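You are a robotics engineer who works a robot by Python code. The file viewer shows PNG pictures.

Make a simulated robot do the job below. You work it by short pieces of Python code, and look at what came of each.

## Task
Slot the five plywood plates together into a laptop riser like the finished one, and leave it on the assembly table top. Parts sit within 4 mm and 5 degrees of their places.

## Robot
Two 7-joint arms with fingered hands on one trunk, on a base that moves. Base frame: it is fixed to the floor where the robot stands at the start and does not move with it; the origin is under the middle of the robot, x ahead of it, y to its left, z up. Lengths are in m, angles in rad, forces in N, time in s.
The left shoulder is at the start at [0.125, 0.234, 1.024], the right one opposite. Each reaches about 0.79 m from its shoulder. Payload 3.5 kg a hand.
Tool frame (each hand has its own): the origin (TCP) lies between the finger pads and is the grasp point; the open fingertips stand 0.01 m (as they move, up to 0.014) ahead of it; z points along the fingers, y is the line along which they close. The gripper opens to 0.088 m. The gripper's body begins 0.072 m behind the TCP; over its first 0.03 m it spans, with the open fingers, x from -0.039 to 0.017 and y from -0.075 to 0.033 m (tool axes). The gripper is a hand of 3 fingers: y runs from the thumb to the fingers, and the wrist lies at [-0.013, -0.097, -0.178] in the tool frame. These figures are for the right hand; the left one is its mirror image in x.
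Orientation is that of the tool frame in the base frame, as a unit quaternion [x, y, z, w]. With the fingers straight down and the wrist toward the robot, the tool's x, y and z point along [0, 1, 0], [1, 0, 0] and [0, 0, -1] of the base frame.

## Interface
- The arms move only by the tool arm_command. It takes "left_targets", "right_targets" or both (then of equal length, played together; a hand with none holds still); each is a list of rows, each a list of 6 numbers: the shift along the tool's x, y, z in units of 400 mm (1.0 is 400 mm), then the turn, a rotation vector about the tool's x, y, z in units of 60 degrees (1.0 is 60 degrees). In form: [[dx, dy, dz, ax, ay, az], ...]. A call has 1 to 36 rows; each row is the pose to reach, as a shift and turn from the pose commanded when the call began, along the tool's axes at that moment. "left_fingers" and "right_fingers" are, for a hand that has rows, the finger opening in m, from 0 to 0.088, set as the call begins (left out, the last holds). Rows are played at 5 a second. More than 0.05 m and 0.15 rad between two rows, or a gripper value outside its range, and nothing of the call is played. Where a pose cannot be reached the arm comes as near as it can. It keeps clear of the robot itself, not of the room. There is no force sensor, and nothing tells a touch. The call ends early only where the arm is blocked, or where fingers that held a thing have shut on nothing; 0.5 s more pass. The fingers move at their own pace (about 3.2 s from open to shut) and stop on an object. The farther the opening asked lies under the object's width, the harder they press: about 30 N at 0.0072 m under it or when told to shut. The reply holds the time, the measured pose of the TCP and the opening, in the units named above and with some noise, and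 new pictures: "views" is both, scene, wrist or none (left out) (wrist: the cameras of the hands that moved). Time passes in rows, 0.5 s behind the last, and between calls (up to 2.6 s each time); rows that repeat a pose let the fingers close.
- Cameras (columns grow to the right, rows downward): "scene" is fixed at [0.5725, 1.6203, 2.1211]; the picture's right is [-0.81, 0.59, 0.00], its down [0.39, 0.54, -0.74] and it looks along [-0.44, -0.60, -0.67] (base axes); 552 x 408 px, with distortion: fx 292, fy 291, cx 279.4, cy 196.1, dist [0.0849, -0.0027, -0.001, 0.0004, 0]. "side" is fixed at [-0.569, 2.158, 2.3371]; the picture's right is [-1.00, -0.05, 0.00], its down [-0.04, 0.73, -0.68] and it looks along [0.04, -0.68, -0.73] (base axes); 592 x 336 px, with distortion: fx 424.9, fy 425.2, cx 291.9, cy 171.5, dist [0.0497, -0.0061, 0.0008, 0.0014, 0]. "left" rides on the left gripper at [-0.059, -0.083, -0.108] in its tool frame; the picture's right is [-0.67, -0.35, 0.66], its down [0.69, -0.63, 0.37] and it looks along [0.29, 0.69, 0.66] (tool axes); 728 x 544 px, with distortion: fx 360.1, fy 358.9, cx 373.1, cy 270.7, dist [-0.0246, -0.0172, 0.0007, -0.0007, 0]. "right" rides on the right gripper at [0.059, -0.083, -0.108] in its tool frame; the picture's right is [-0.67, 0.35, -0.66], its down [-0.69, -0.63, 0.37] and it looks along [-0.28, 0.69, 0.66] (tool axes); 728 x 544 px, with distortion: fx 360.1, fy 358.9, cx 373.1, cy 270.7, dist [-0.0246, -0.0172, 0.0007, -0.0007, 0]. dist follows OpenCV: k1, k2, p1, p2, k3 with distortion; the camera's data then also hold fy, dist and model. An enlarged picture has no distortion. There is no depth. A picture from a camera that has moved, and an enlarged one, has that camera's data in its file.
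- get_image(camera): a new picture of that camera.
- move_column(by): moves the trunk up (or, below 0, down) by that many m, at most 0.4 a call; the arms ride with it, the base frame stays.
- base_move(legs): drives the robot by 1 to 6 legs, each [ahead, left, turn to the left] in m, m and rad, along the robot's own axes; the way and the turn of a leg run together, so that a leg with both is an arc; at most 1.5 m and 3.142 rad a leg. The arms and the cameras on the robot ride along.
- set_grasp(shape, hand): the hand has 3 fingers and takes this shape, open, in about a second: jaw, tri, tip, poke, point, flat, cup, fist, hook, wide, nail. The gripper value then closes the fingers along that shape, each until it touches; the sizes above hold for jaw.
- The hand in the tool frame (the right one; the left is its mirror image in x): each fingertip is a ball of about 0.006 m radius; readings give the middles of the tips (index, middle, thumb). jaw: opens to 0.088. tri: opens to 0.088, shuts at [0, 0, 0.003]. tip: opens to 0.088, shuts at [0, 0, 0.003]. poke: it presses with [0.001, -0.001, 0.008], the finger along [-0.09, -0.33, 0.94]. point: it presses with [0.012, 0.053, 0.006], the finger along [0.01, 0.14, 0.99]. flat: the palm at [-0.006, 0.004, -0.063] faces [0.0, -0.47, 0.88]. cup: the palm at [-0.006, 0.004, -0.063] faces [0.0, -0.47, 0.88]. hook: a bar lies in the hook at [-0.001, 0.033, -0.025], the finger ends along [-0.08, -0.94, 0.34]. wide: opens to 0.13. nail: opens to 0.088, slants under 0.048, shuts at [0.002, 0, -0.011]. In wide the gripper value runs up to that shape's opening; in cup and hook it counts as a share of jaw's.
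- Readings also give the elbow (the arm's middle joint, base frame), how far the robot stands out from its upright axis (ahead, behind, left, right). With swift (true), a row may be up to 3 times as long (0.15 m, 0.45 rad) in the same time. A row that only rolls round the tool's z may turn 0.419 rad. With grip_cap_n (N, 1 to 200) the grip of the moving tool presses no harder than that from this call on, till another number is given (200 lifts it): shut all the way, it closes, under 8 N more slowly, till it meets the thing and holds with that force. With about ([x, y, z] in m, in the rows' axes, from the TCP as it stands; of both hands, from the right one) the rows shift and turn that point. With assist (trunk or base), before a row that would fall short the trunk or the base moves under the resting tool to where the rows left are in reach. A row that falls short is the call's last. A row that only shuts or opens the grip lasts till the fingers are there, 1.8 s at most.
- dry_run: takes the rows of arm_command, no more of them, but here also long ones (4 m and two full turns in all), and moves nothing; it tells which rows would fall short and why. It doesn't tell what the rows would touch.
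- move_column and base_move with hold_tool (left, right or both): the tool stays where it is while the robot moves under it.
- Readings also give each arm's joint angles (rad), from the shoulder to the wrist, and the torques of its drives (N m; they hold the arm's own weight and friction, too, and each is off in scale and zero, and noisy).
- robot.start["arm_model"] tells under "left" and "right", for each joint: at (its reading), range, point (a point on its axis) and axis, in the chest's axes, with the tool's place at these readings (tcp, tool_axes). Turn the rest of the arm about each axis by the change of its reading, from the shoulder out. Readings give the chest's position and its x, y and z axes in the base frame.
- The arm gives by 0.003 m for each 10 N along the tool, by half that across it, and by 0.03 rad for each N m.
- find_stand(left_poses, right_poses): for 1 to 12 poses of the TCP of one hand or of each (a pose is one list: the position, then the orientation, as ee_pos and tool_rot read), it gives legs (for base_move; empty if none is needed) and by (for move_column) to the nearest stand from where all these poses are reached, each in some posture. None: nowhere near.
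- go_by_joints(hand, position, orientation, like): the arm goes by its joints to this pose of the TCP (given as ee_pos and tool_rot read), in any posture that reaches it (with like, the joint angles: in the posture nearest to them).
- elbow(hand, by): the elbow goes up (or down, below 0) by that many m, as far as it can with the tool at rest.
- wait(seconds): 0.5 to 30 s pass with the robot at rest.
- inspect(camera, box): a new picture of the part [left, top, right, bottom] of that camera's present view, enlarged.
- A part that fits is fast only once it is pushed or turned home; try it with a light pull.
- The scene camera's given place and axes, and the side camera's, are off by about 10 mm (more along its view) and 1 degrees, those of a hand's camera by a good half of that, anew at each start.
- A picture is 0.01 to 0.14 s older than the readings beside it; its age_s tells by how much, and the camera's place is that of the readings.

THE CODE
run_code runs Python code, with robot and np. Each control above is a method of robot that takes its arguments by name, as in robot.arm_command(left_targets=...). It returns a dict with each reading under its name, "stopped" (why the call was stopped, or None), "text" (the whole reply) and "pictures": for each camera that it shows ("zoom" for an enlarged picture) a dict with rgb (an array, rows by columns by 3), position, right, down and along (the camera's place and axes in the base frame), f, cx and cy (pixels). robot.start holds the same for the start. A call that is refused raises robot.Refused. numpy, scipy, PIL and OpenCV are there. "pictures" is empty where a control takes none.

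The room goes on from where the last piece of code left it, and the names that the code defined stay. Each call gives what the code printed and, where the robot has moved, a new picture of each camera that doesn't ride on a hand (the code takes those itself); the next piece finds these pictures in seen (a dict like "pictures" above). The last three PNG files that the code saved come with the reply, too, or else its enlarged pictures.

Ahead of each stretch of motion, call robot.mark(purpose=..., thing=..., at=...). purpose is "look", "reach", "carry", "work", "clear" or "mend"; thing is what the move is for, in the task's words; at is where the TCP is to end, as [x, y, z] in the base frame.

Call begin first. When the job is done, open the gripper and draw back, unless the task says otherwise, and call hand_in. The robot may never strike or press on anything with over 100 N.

Request:
begin()

```text
The code runs in /workdir/runs/start0.
time_s: 0.0
left_ee_pos: [0.4486, 0.324, 1.1132]
left_tool_rot: [0.706, 0.708, -0.001, 0.001]
left_grip_width: 0.0879
left_shape: jaw
left_fingertips: [[-0.0048, 0.0489, 0.0015], [0.0088, 0.0503, 0.0033], [0.0, -0.0496, 0.001]]
left_joint angles: [1.6, 1.766, -0.401, 2.007, 2.48, -2.142, 1.511]
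left_joint torques: [5.79, 4.0, 3.28, -2.66, -0.25, 0.09, -0.09]
left_elbow: [0.2008, 0.5112, 1.122]
right_ee_pos: [0.5237, -0.4382, 1.0533]
right_tool_rot: [0.708, 0.706, -0.001, 0.0]
right_grip_width: 0.0878
right_shape: jaw
right_fingertips: [[0.004, 0.0481, 0.0016], [-0.0088, 0.0506, 0.0034], [-0.0002, -0.05, 0.0017]]
right_joint angles: [2.075, 0.25, 1.342, 1.759, 0.885, 2.676, 0.668]
right_joint torques: [14.57, 2.32, -7.12, -1.3, 0.23, 0.2, 0.04]
right_elbow: [0.4186, -0.1979, 1.0947]
trunk travel left (down, up): [-0.111, 0.343]
robot x, y, heading: [0.0025, -0.002, -0.001]
stands out: [0.587, 0.239, 0.578, 0.509]
chest position: [0.0657, 0.0008, 1.0218]
chest axes: [[0.9514, -0.0002, -0.3081], [0.0, 1.0, -0.0006], [0.3081, 0.0006, 0.9514]]
at 0 s; pictures: scene, side
```

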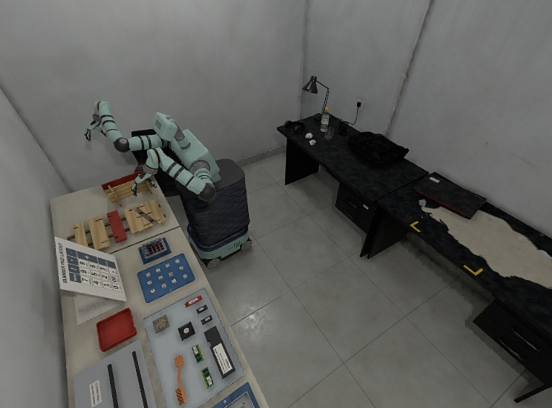

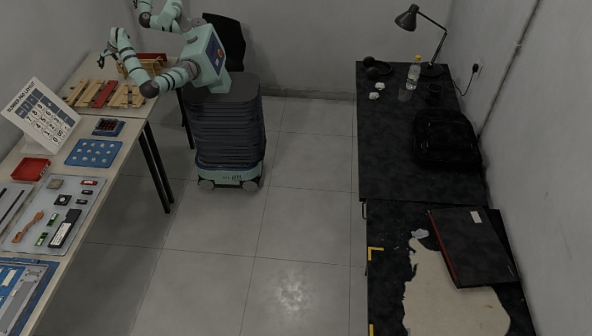

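```python
import numpy as np, cv2, json
from PIL import Image
print(robot.start.keys())
print(robot.start['arm_model'])
def sv(p,name):
    Image.fromarray(p['rgb']).save(name)
r=robot.inspect(camera='scene',box=[60,160,190,260]); z1=r['pictures']['zoom']; sv(z1,'z1.png'); print(r['text']); print({k:v for k,v in z1.items() if k!='rgb'}, z1['rgb'].shape)
r=robot.get_image(camera='left'); L0=r['pictures']['left']; sv(L0,'L0.png');print({k:v for k,v in L0.items() if k!='rgb'})
r=robot.get_image(camera='right'); R0=r['pictures']['right']; sv(R0,'R0.png')
```

```text
dict_keys(['stopped', 'text', 'time_s', 'left_ee_pos', 'left_tool_rot', 'left_grip_width', 'left_shape', 'left_fingertips', 'left_joint angles', 'left_joint torques', 'left_elbow', 'right_ee_pos', 'right_tool_rot', 'right_grip_width', 'right_shape', 'right_fingertips', 'right_joint angles', 'right_joint torques', 'right_elbow', 'trunk travel left (down, up)', 'robot x, y, heading', 'stands out', 'chest position', 'chest axes', 'pictures', 'arm_model'])
{'left': {'at': [1.60117, 1.76575, -0.40108, 2.008, 2.48064, -2.14134, 1.51093], 'range': [[-1.15192, 2.96706], [-0.40143, 2.56563], [-2.56563, 2.56563], [0.03491, 2.51327], [-2.86234, 2.86234], [-2.86234, 2.86234], [-3.00197, 3.00197]], 'point': [[0.0354, 0.1724, 0.0003], [0.0552, 0.2337, 0.0201], [0.0646, 0.3194, 0.047], [0.0966, 0.5104, 0.1352], [0.1292, 0.4685, 0.2151], [0.1835, 0.3349, 0.3455], [0.2286, 0.3349, 0.3141]], 'axis': [[0.0014, -0.9552, -0.2961], [-0.0344, -0.296, 0.9546], [-0.1034, -0.949, -0.298], [0.9286, 0.0153, -0.3707], [-0.2791, 0.6871, -0.6708], [-0.9043, -0.0529, -0.4235], [-0.8207, -0.0008, 0.5714]], 'slides': [False, False, False, False, False, False, False], 'tcp': [0.331, 0.3224, 0.2067], 'tool_axes': [[-0.0011, 1.0, -0.0002], [0.9502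, 0.0011, 0.3115], [0.3115, 0.0002, -0.9502]]}, 'right': {'at': [2.07537, 0.24923, 1.34216, 1.75877, 0.88453, 2.67542, 0.66864], 'range': [[-1.15192, 2.96706], [-0.40143, 2.56563], [-2.56563, 2.56563], [0.03491, 2.51327], [-2.86234, 2.86234], [-2.86234, 2.86234], [-3.00197, 3.00197]], 'point': [[0.0355, -0.1736, 0.0001], [0.0528, -0.2323, 0.0284], [0.1316, -0.2151, 0.069], [0.3135, -0.1997, 0.1783], [0.3169, -0.2799, 0.2309], [0.2722, -0.4518, 0.3099], [0.3173, -0.4519, 0.2785]], 'axis': [[-0.0011, -0.9555, 0.2949], [0.487, -0.2581, -0.8344], [0.8724, 0.1911, 0.45], [0.4841, -0.4661, -0.7406], [-0.23, -0.8844, 0.4062], [0.7162, -0.6804, 0.1555], [0.8212, -0.0012, -0.5707]], 'slides': [False, False, False, False, False, False, False], 'tcp': [0.4198, -0.4393, 0.1712], 'tool_axes': [[0.0013, 1.0, -0.0002], [0.95, -0.0012, 0.3123], [0.3123, -0.0006, -0.95]]}}
4.14 times; it has an f, cx and cy of its own
{'position': array([0.5725, 1.6203, 2.1211]), 'right': array([-0.8094,  0.5873,  0.    ]), 'down': array([ 0.394 ,  0.543 , -0.7416]), 'along': array([-0.4355, -0.6002, -0.6709]), 'f': 1207.7, 'cx': 894.1, 'cy': 148.2, 'age_s': 0.09} (411, 552, 3)
{'position': array([0.3653, 0.2641, 1.2199]), 'right': array([-0.3484, -0.6715, -0.654 ]), 'down': array([-0.6295,  0.6845, -0.3674]), 'along': array([ 0.6945,  0.2838, -0.6612]), 'f': 360.1, 'cx': 373.1, 'cy': 270.7, 'fy': 358.9, 'dist': array([-0.0246, -0.0172,  0.0007, -0.0007,  0.    ]), 'model': 'radial', 'age_s': 0.085}
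at 0 s; pictures: z1.png, L0.png, R0.png
```

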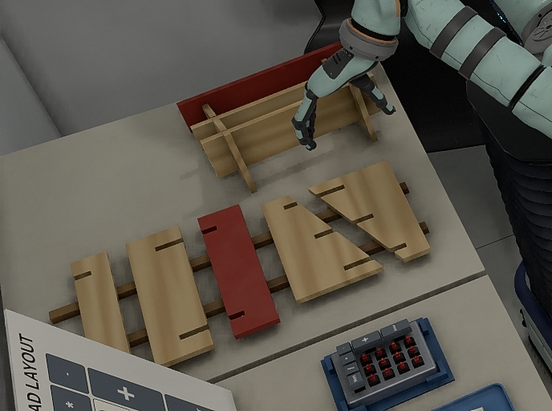

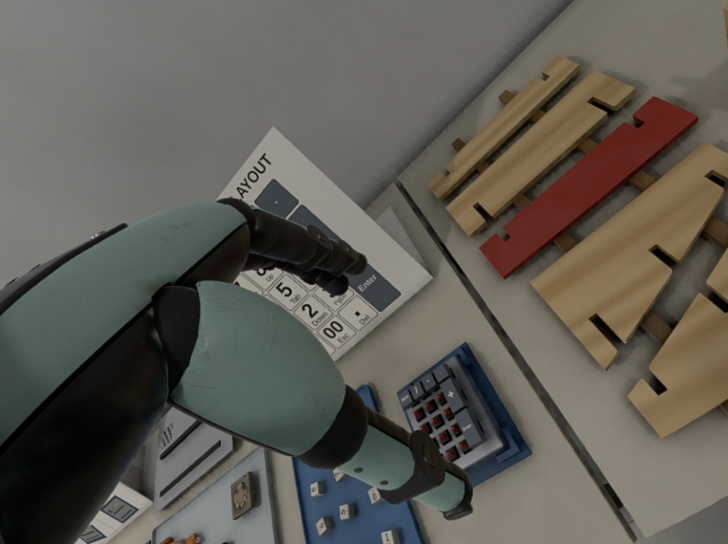

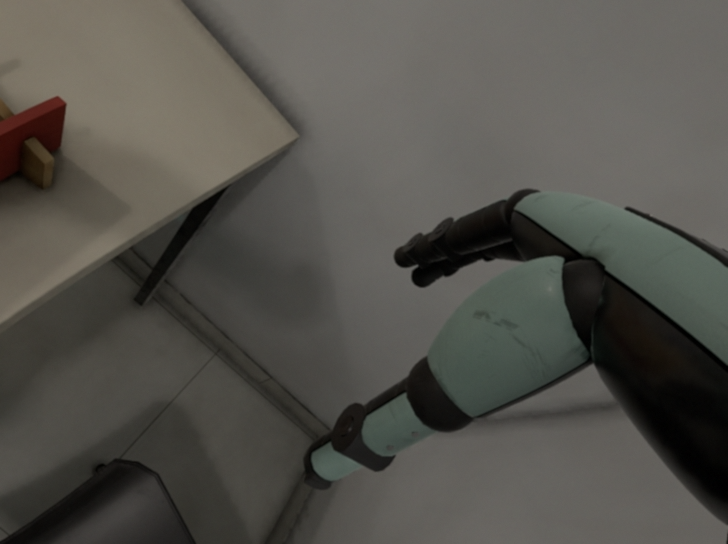

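```python
Z={}
def zoom(cam,box,name,scale=1):
    r=robot.inspect(camera=cam,box=box); p=r['pictures']['zoom']; Z[name]=p
    im=Image.fromarray(p['rgb'])
    if scale!=1: im=im.resize((int(im.width*scale),int(im.height*scale)),Image.BICUBIC)
    im.save(name+'.png'); print(name,r['text'],p['rgb'].shape)
    return p
zoom('scene',[85,160,177,228],'s1',2)
zoom('scene',[68,188,172,265],'s2',2)
zoom('side',[55,60,160,120],'d1',2)
```

```text
s1 6.09 times; it has an f, cx and cy of its own (411, 552, 3)
s2 5.39 times; it has an f, cx and cy of its own (411, 552, 3)
d1 5.59 times; it has an f, cx and cy of its own (335, 592, 3)
at 0 s; pictures: s1.png, s2.png, d1.png
```

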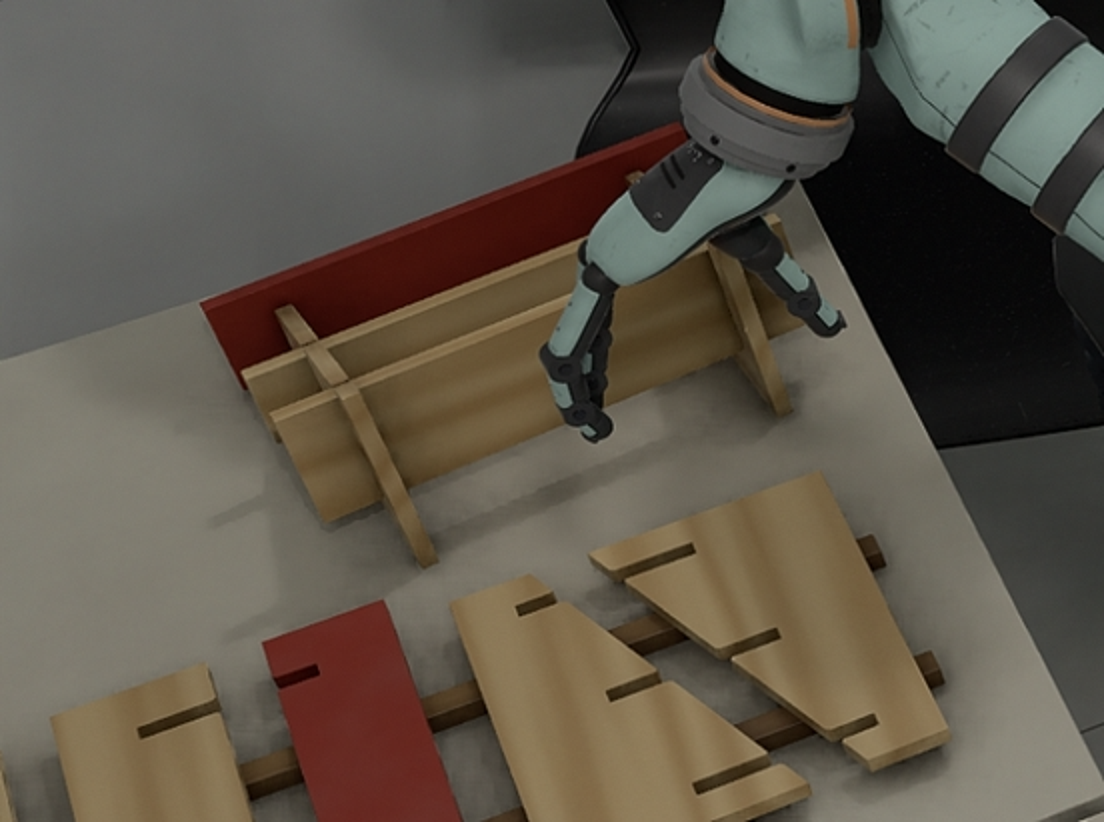

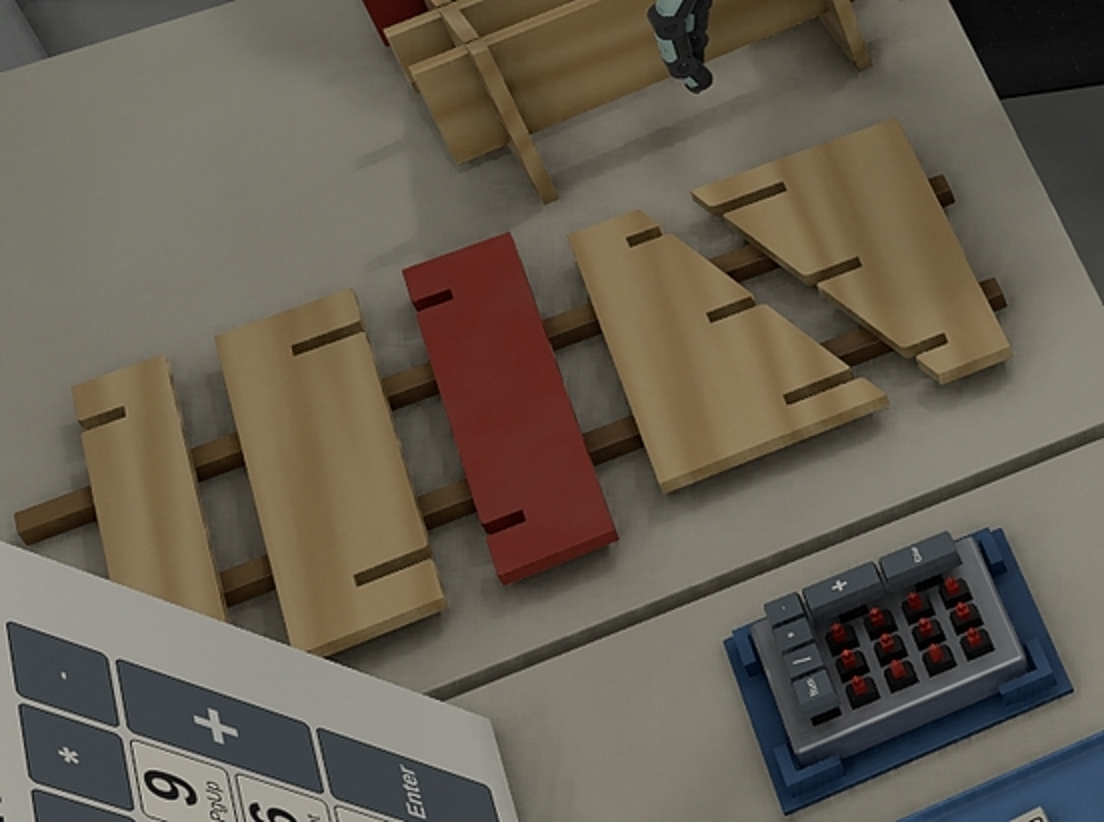

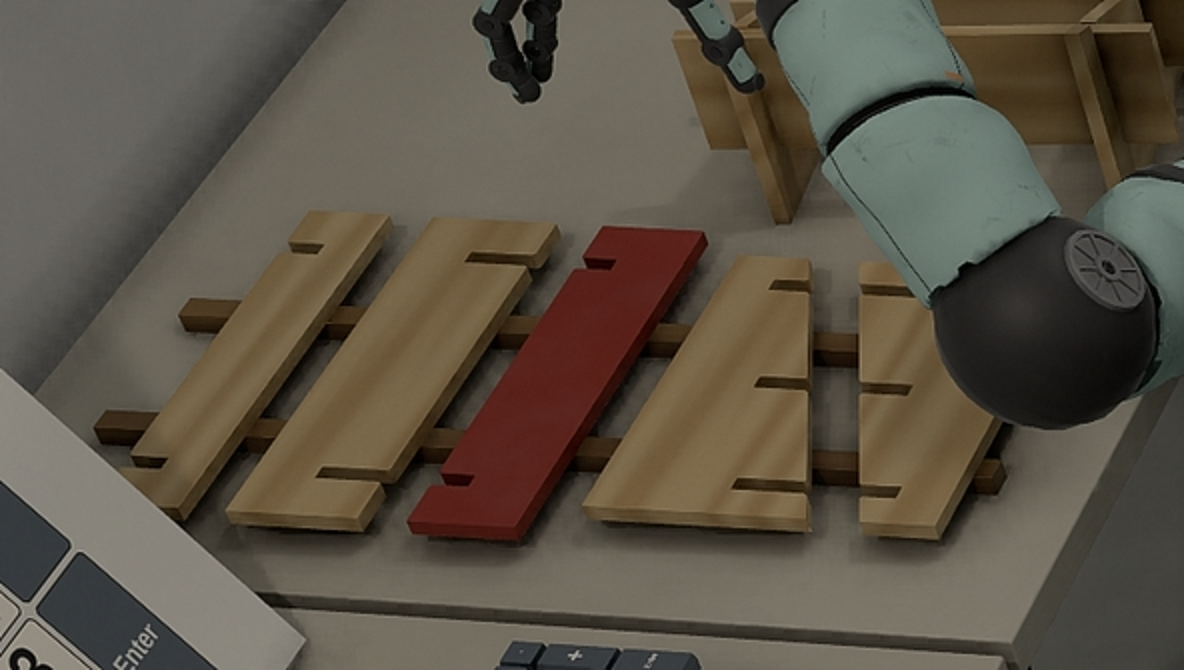

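```python
zoom('left',[410,40,728,280],'l1',1.5)
zoom('left',[440,130,728,450],'l2',1.5)
zoom('side',[100,40,190,91],'d2',2)
```

```text
l1 2.05 times; it has an f, cx and cy of its own (543, 728, 3)
l2 1.58 times; it has an f, cx and cy of its own (543, 728, 3)
d2 6.57 times; it has an f, cx and cy of its own (335, 592, 3)
at 0 s; pictures: l1.png, l2.png, d2.png
```

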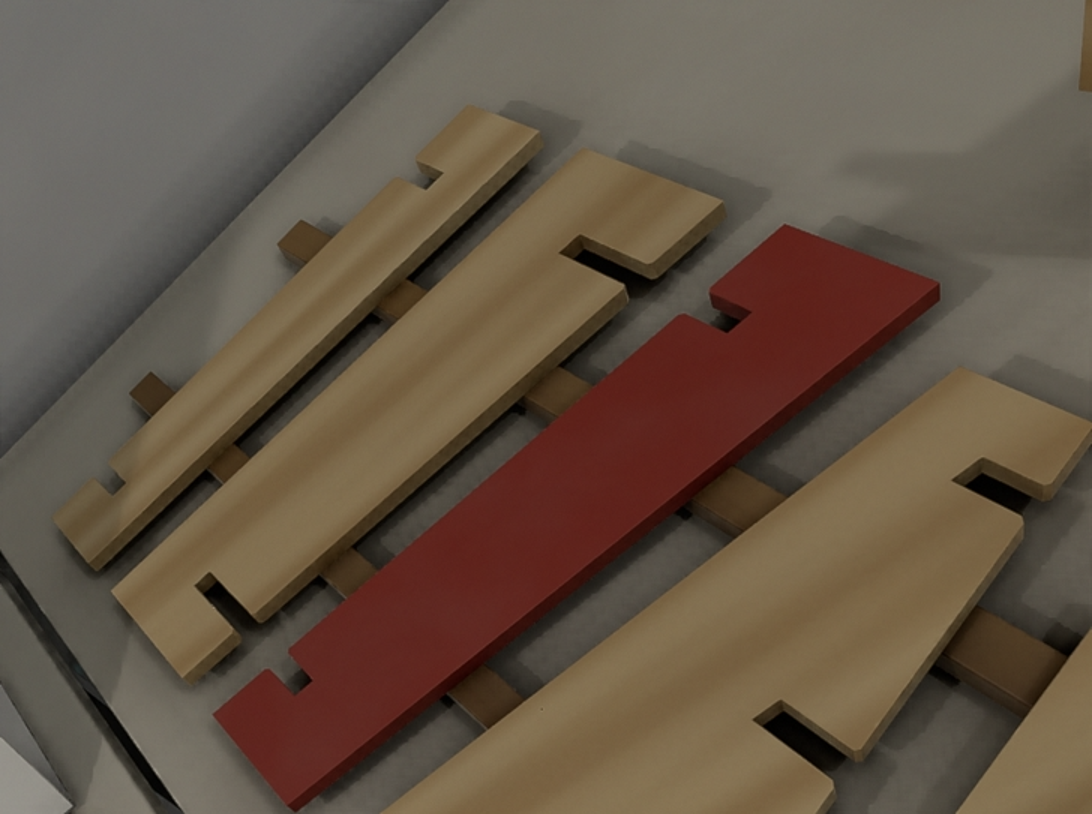

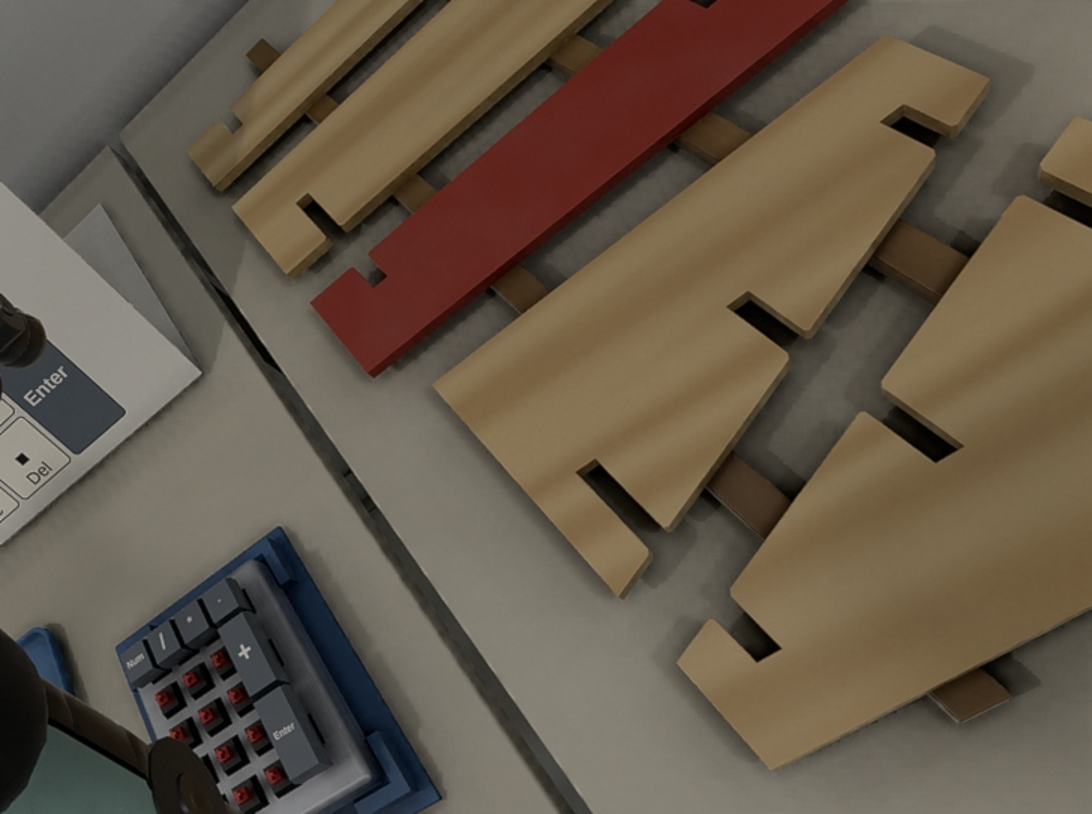

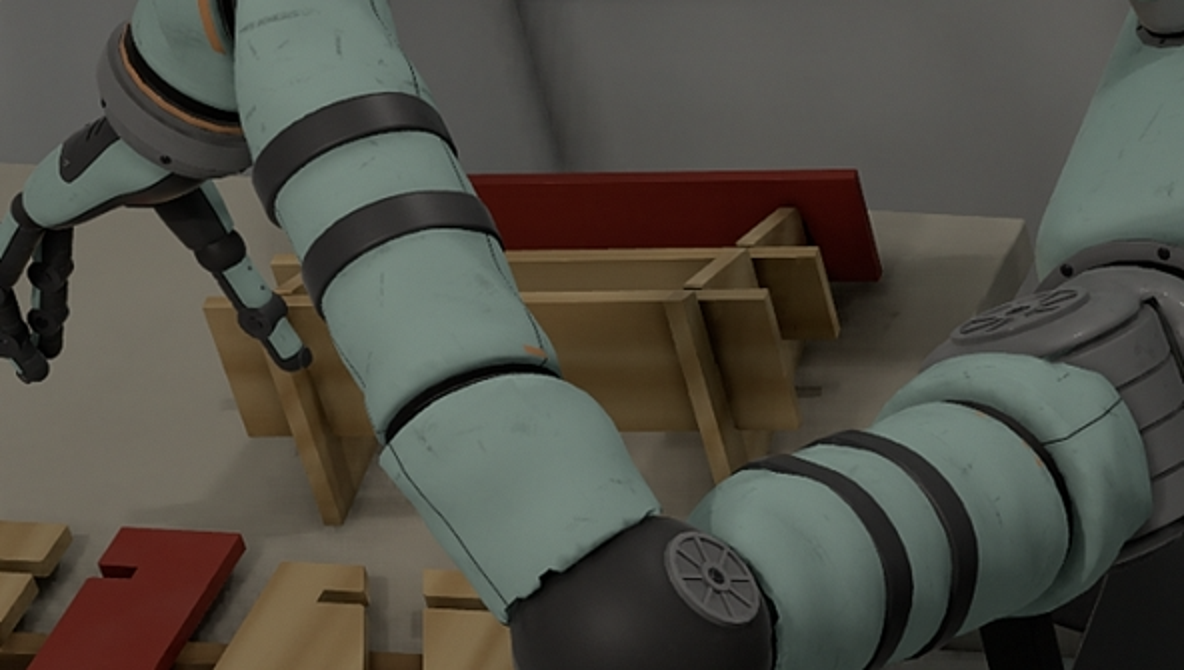

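```python
from scipy.spatial.transform import Rotation as Rot
from scipy.optimize import least_squares
np.set_printoptions(precision=4,suppress=True,linewidth=150)
def camR(p):
    M=np.array([p['right'],p['down'],p['along']],float).T
    U,S,Vt=np.linalg.svd(M); return U@Vt
def Kd(p):
    K=np.array([[p['f'],0,p['cx']],[0,p.get('fy',p['f']),p['cy']],[0,0,1.]])
    return K,np.array(p.get('dist',np.zeros(5)),float)
def ray(p,uv,s=1):
    uv=(np.array(uv,float)+0.5)/s-0.5
    K,d=Kd(p)
    n=cv2.undistortPoints(uv.reshape(1,1,2),K,d).ravel()
    v=camR(p)@np.array([n[0],n[1],1]); return np.array(p['position'],float),v/np.linalg.norm(v)
def proj(p,X,s=1):
    X=np.atleast_2d(X).astype(float); Xc=(X-p['position'])@camR(p)
    K,d=Kd(p)
    uv=cv2.projectPoints(Xc,np.zeros(3),np.zeros(3),K,d)[0].reshape(-1,2)
    return (uv+0.5)*s-0.5
def tri(rays):
    A=np.zeros((3,3));b=np.zeros(3)
    for o,v in rays:
        M=np.eye(3)-np.outer(v,v);A+=M;b+=M@o
    X=np.linalg.solve(A,b)
    return X,[np.linalg.norm(np.cross(X-o,v)) for o,v in rays]
def onz(p,uv,z,s=1):
    o,v=ray(p,uv,s); return o+v*(z-o[2])/v[2]
pts={'r_fr':((785,225),(403,270),(603,227)),'r_nr':((939,283),(510,233),(706,231)),'r_nl':((292,806),(615,533),(519,527)),'r_fl':((214,714),(501,573),(408,521)),
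'a_fr':((470,104),(72,386),(308,211)),'a_nr':((539,131),(163,356),(389,214)),'b_fr':((582,148),(216,335),(434,218)),'b_nr':((723,201),(353,288),(557,224)),'b_nl':((188,677),(443,600),(362,518))}
for k,(a,b,c) in pts.items():
    rs=[ray(Z['l1'],a,1.5),ray(Z['s2'],b,2),ray(Z['d1'],c,2)]
    print(k,*tri(rs)[0].round(4),np.round(tri(rs)[1],4),tri(rs[:2])[0],tri([rs[0],rs[2]])[0],tri(rs[1:])[0])
```

```text
r_fr 0.6649 0.0109 0.8187 [0.01   0.0287 0.0191] [0.6593 0.0182 0.8407] [0.6734 0.0066 0.793 ] [ 0.6734 -0.0147  0.8052]
r_nr 0.6067 0.0136 0.8185 [0.0106 0.028  0.0179] [0.6015 0.0242 0.8434] [0.6122 0.0105 0.7945] [ 0.6155 -0.0142  0.8035]
r_nl 0.6163 0.2796 0.8227 [0.0097 0.0265 0.0181] [0.6133 0.2794 0.8427] [0.6154 0.2871 0.8072] [0.6307 0.2417 0.794 ]
r_fl 0.6732 0.2775 0.825 [0.0088 0.0274 0.0198] [0.669  0.2763 0.8448] [0.6751 0.2846 0.8076] [0.687  0.243  0.7992]
a_fr 0.8343 0.0024 0.8201 [0.0083 0.0296 0.0215] [0.8292 0.0044 0.8375] [0.8426 0.0025 0.799 ] [ 0.8438 -0.0229  0.8061]
a_nr 0.7891 0.0042 0.8192 [0.0088 0.0286 0.0201] [0.7845 0.0076 0.8369] [0.7952 0.0052 0.7996] [ 0.7991 -0.024   0.8033]
b_fr 0.762 0.0069 0.8203 [0.0088 0.0293 0.0209] [0.7568 0.0109 0.8396] [0.7703 0.0055 0.7977] [ 0.7713 -0.0201  0.8053]
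b_nr 0.6915 0.0096 0.819 [0.0095 0.0285 0.0193] [0.6862 0.0159 0.8399] [0.7    0.0061 0.7945] [ 0.7002 -0.0164  0.8051]
b_nl 0.7012 0.2741 0.8216 [0.0094 0.0272 0.0189] [0.6978 0.2734 0.8398] [0.701  0.2818 0.8067] [0.7171 0.2351 0.7923]
at 0 s; pictures: none, as the robot has not moved
```

```python
S0=robot.start
def pose(r,h): return np.array(r[h+'_ee_pos']),Rot.from_quat(r[h+'_tool_rot']).as_matrix()
for h in ('left','right'):
    p,R=pose(S0,h); T=p+np.array(S0[h+'_fingertips'])@R.T
    print(h,T,proj(S0['pictures']['scene'],T),proj(S0['pictures']['side'],T))
zoom('scene',[60,90,152,158],'s3',2)
zoom('side',[70,20,168,76],'d3',2)
zoom('side',[110,0,208,56],'d4',2)
```

```text
left [[0.4975 0.3193 1.1117]
 [0.4989 0.3329 1.1099]
 [0.399  0.3239 1.1122]] [[139.1212 198.5319]
 [139.8138 200.3994]
 [159.3387 191.3959]] [[101.5163  64.3909]
 [100.4191  66.1974]
 [120.5088  65.5294]]
right [[ 0.5718 -0.4343  1.0516]
 [ 0.5743 -0.4471  1.0498]
 [ 0.4737 -0.4383  1.0517]] [[ 92.7703 146.1813]
 [ 91.9954 145.6484]
 [109.4018 141.4115]] [[134.7215   6.0226]
 [135.0147   5.3426]
 [150.1801   6.2645]]
s3 6.12 times; it has an f, cx and cy of its own (411, 552, 3)
d3 5.99 times; it has an f, cx and cy of its own (335, 592, 3)
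d4 6.01 times; it has an f, cx and cy of its own (335, 592, 3)
at 0 s; pictures: s3.png, d3.png, d4.png
```

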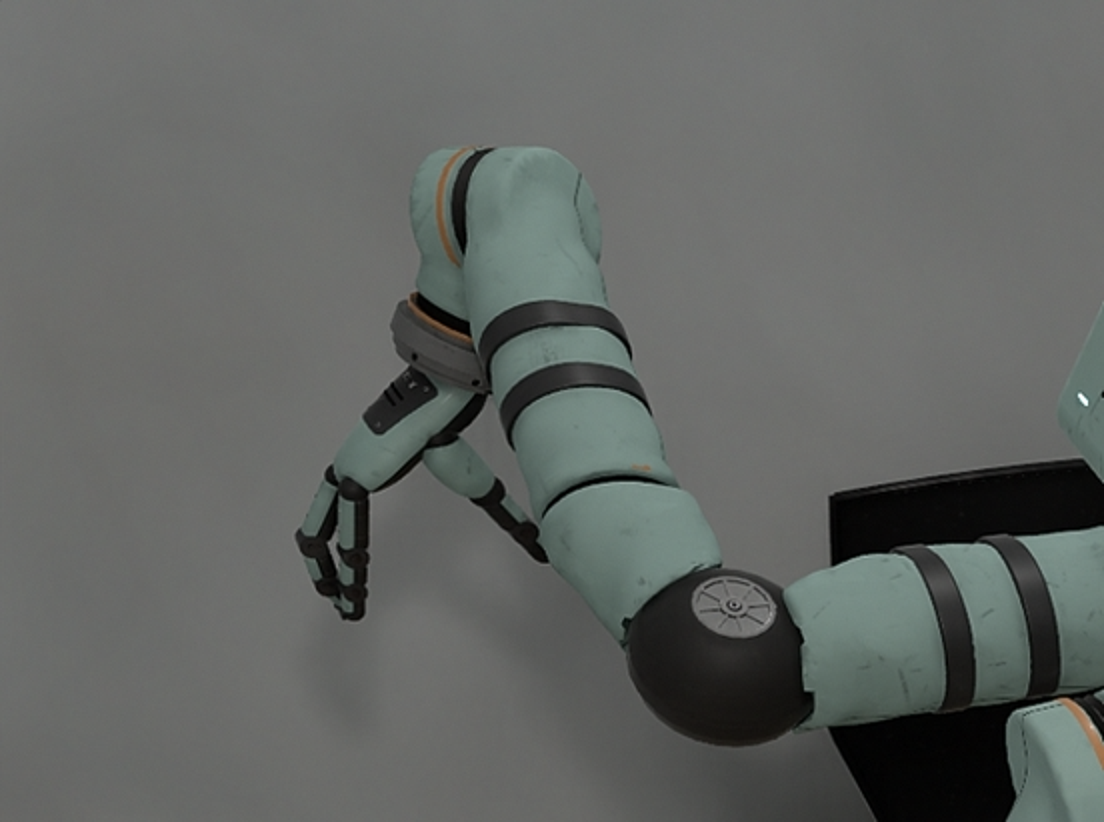

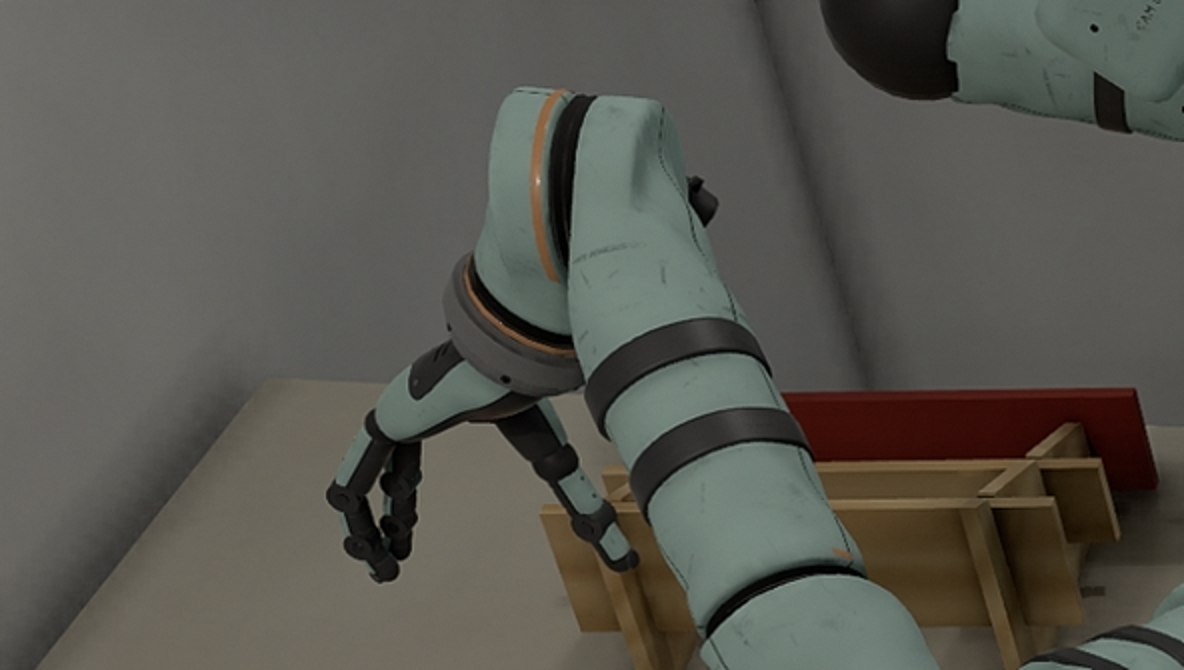

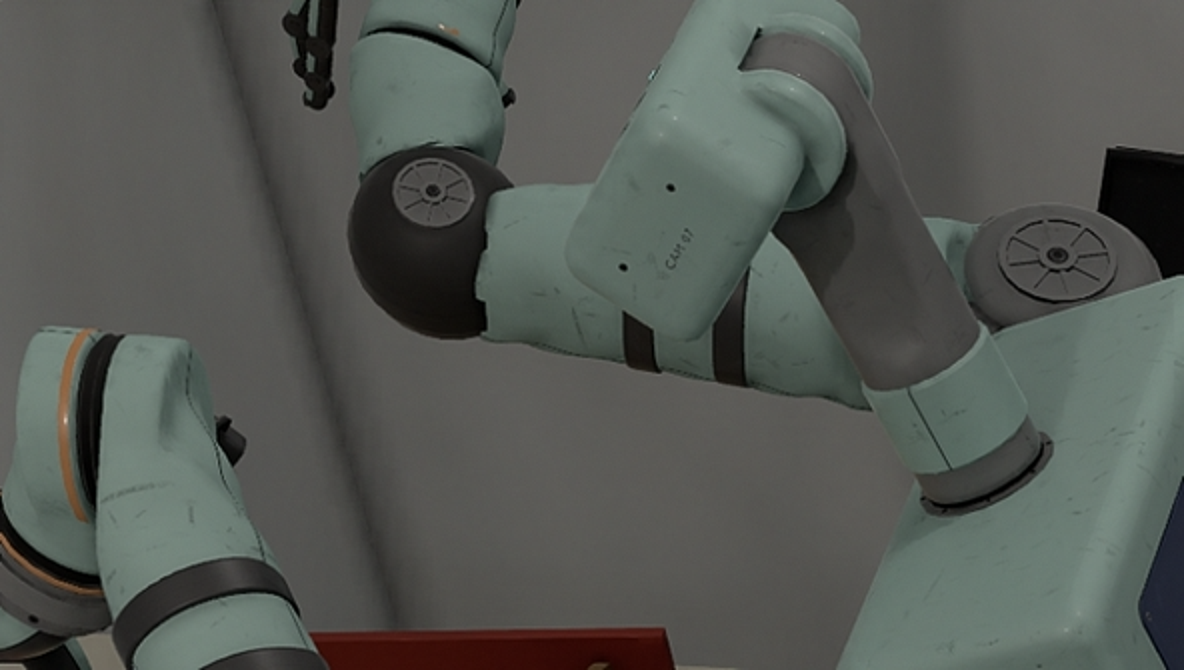

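```python
zoom('left',[230,180,500,540],'l3',1.5)
zoom('right',[0,40,320,280],'r1',1.5)
zoom('right',[260,170,560,520],'r2',1.5)
```

```text
l3 1.47 times; it has an f, cx and cy of its own (543, 728, 3)
r1 2.01 times; it has an f, cx and cy of its own (543, 728, 3)
r2 1.51 times; it has an f, cx and cy of its own (543, 728, 3)
at 0 s; pictures: l3.png, r1.png, r2.png
```

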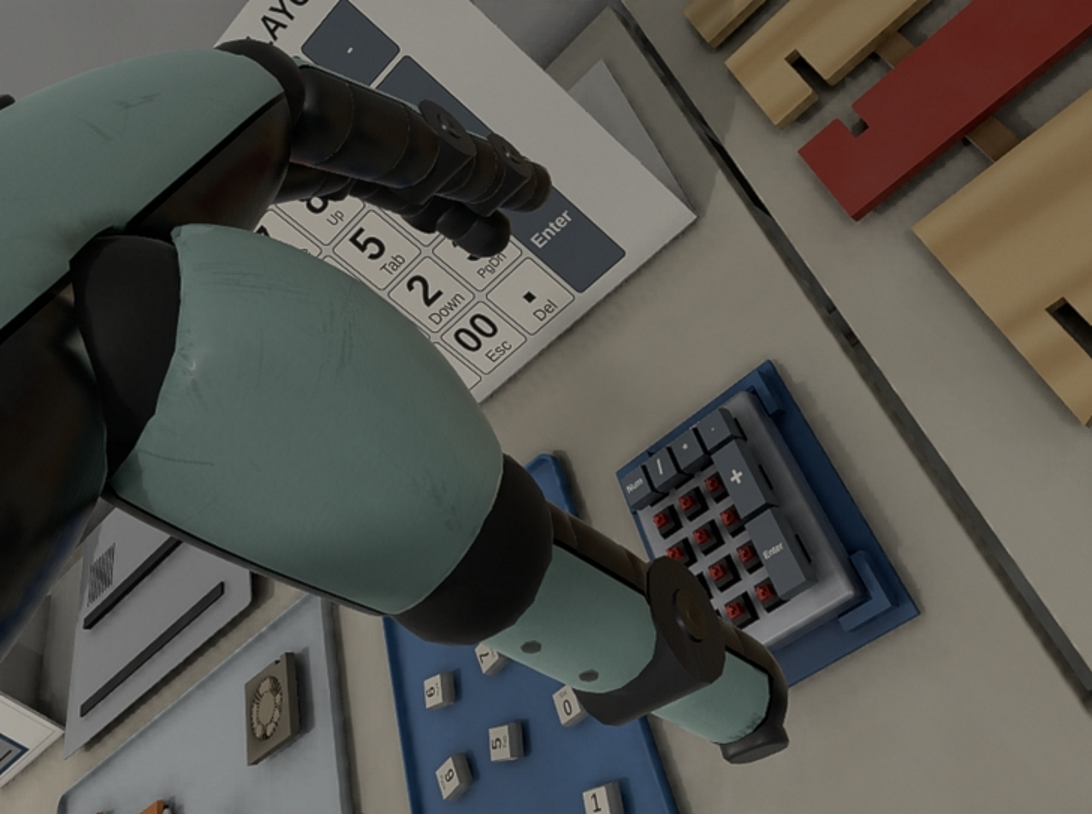

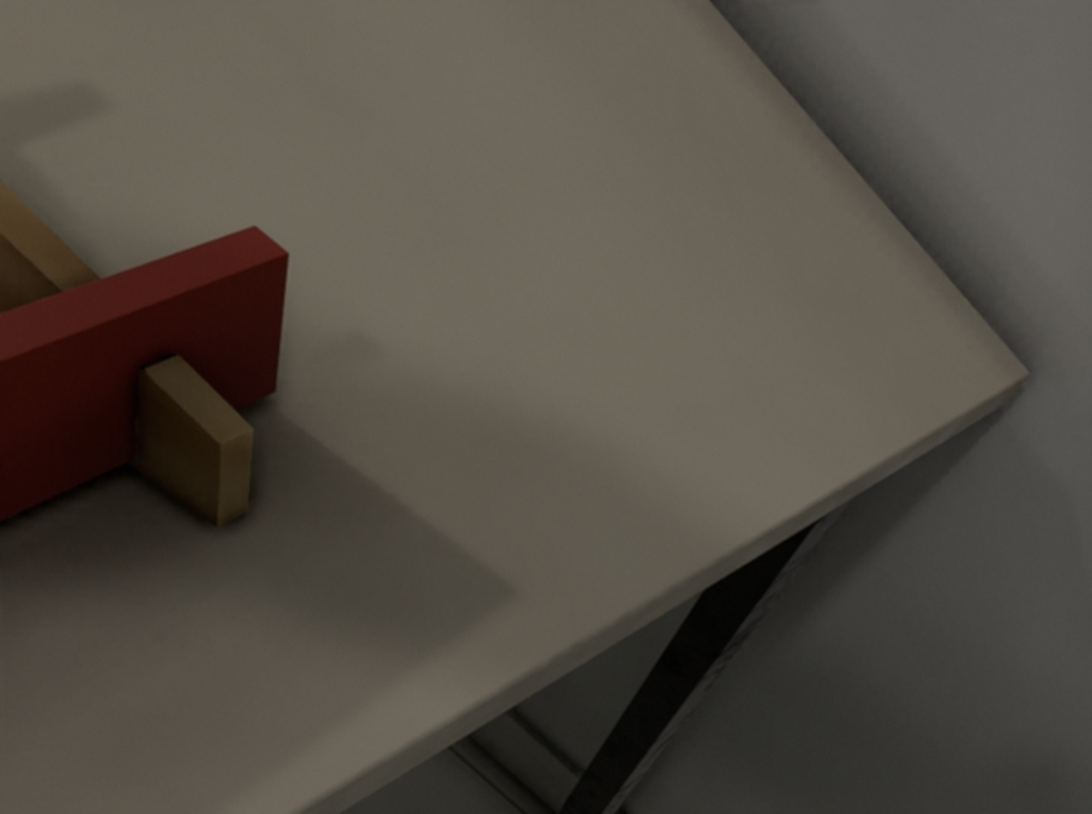

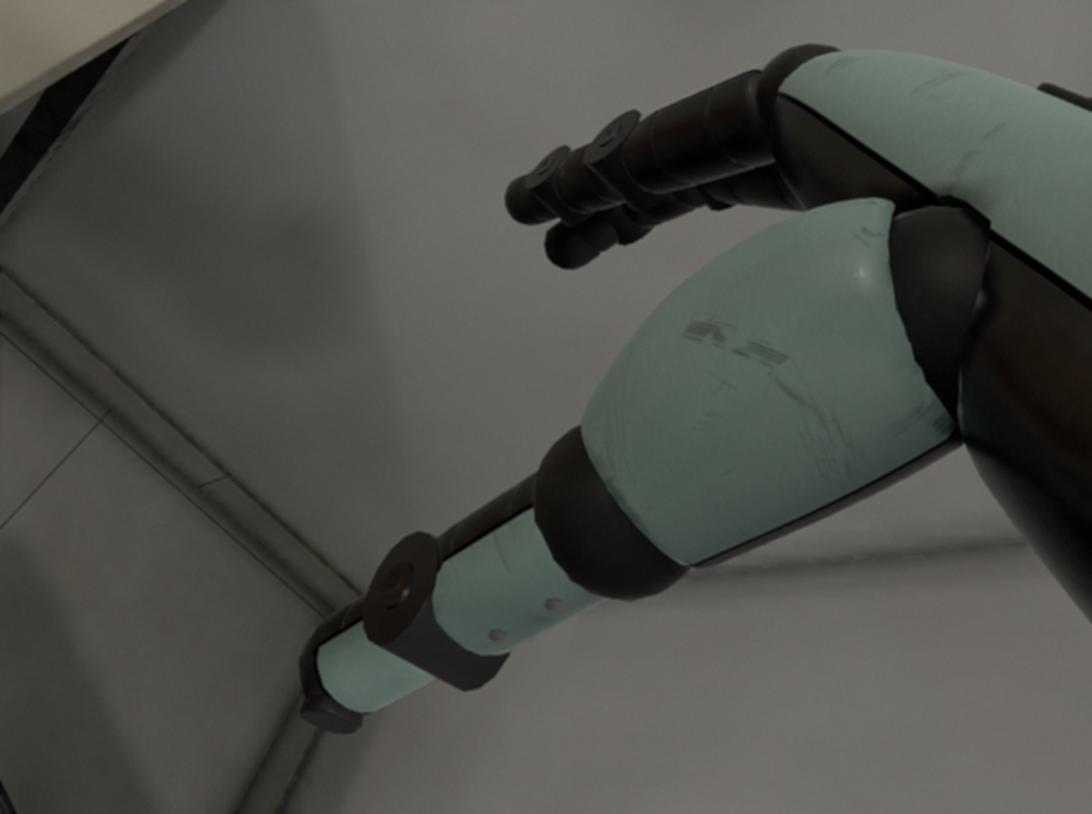

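```python
for h,n in (('left','l3'),('right','r2')):
    p,R=pose(S0,h); T=p+np.array(S0[h+'_fingertips'])@R.T
    print(h,proj(Z[n],T,1.5))
zoom('scene',[40,150,200,270],'s4',2)
zoom('scene',[130,200,222,268],'s5',2)
zoom('side',[70,90,168,146],'d5',2)
```

```text
left [[509.2755 176.9745]
 [474.9898 216.978 ]
 [696.5056 624.1168]]
right [[509.5978 206.8256]
 [543.6686 241.8305]
 [315.8079 653.4802]]
s4 3.44 times; it has an f, cx and cy of its own (411, 552, 3)
s5 6.07 times; it has an f, cx and cy of its own (411, 552, 3)
d5 6.00 times; it has an f, cx and cy of its own (335, 592, 3)
at 0 s; pictures: s4.png, s5.png, d5.png
```

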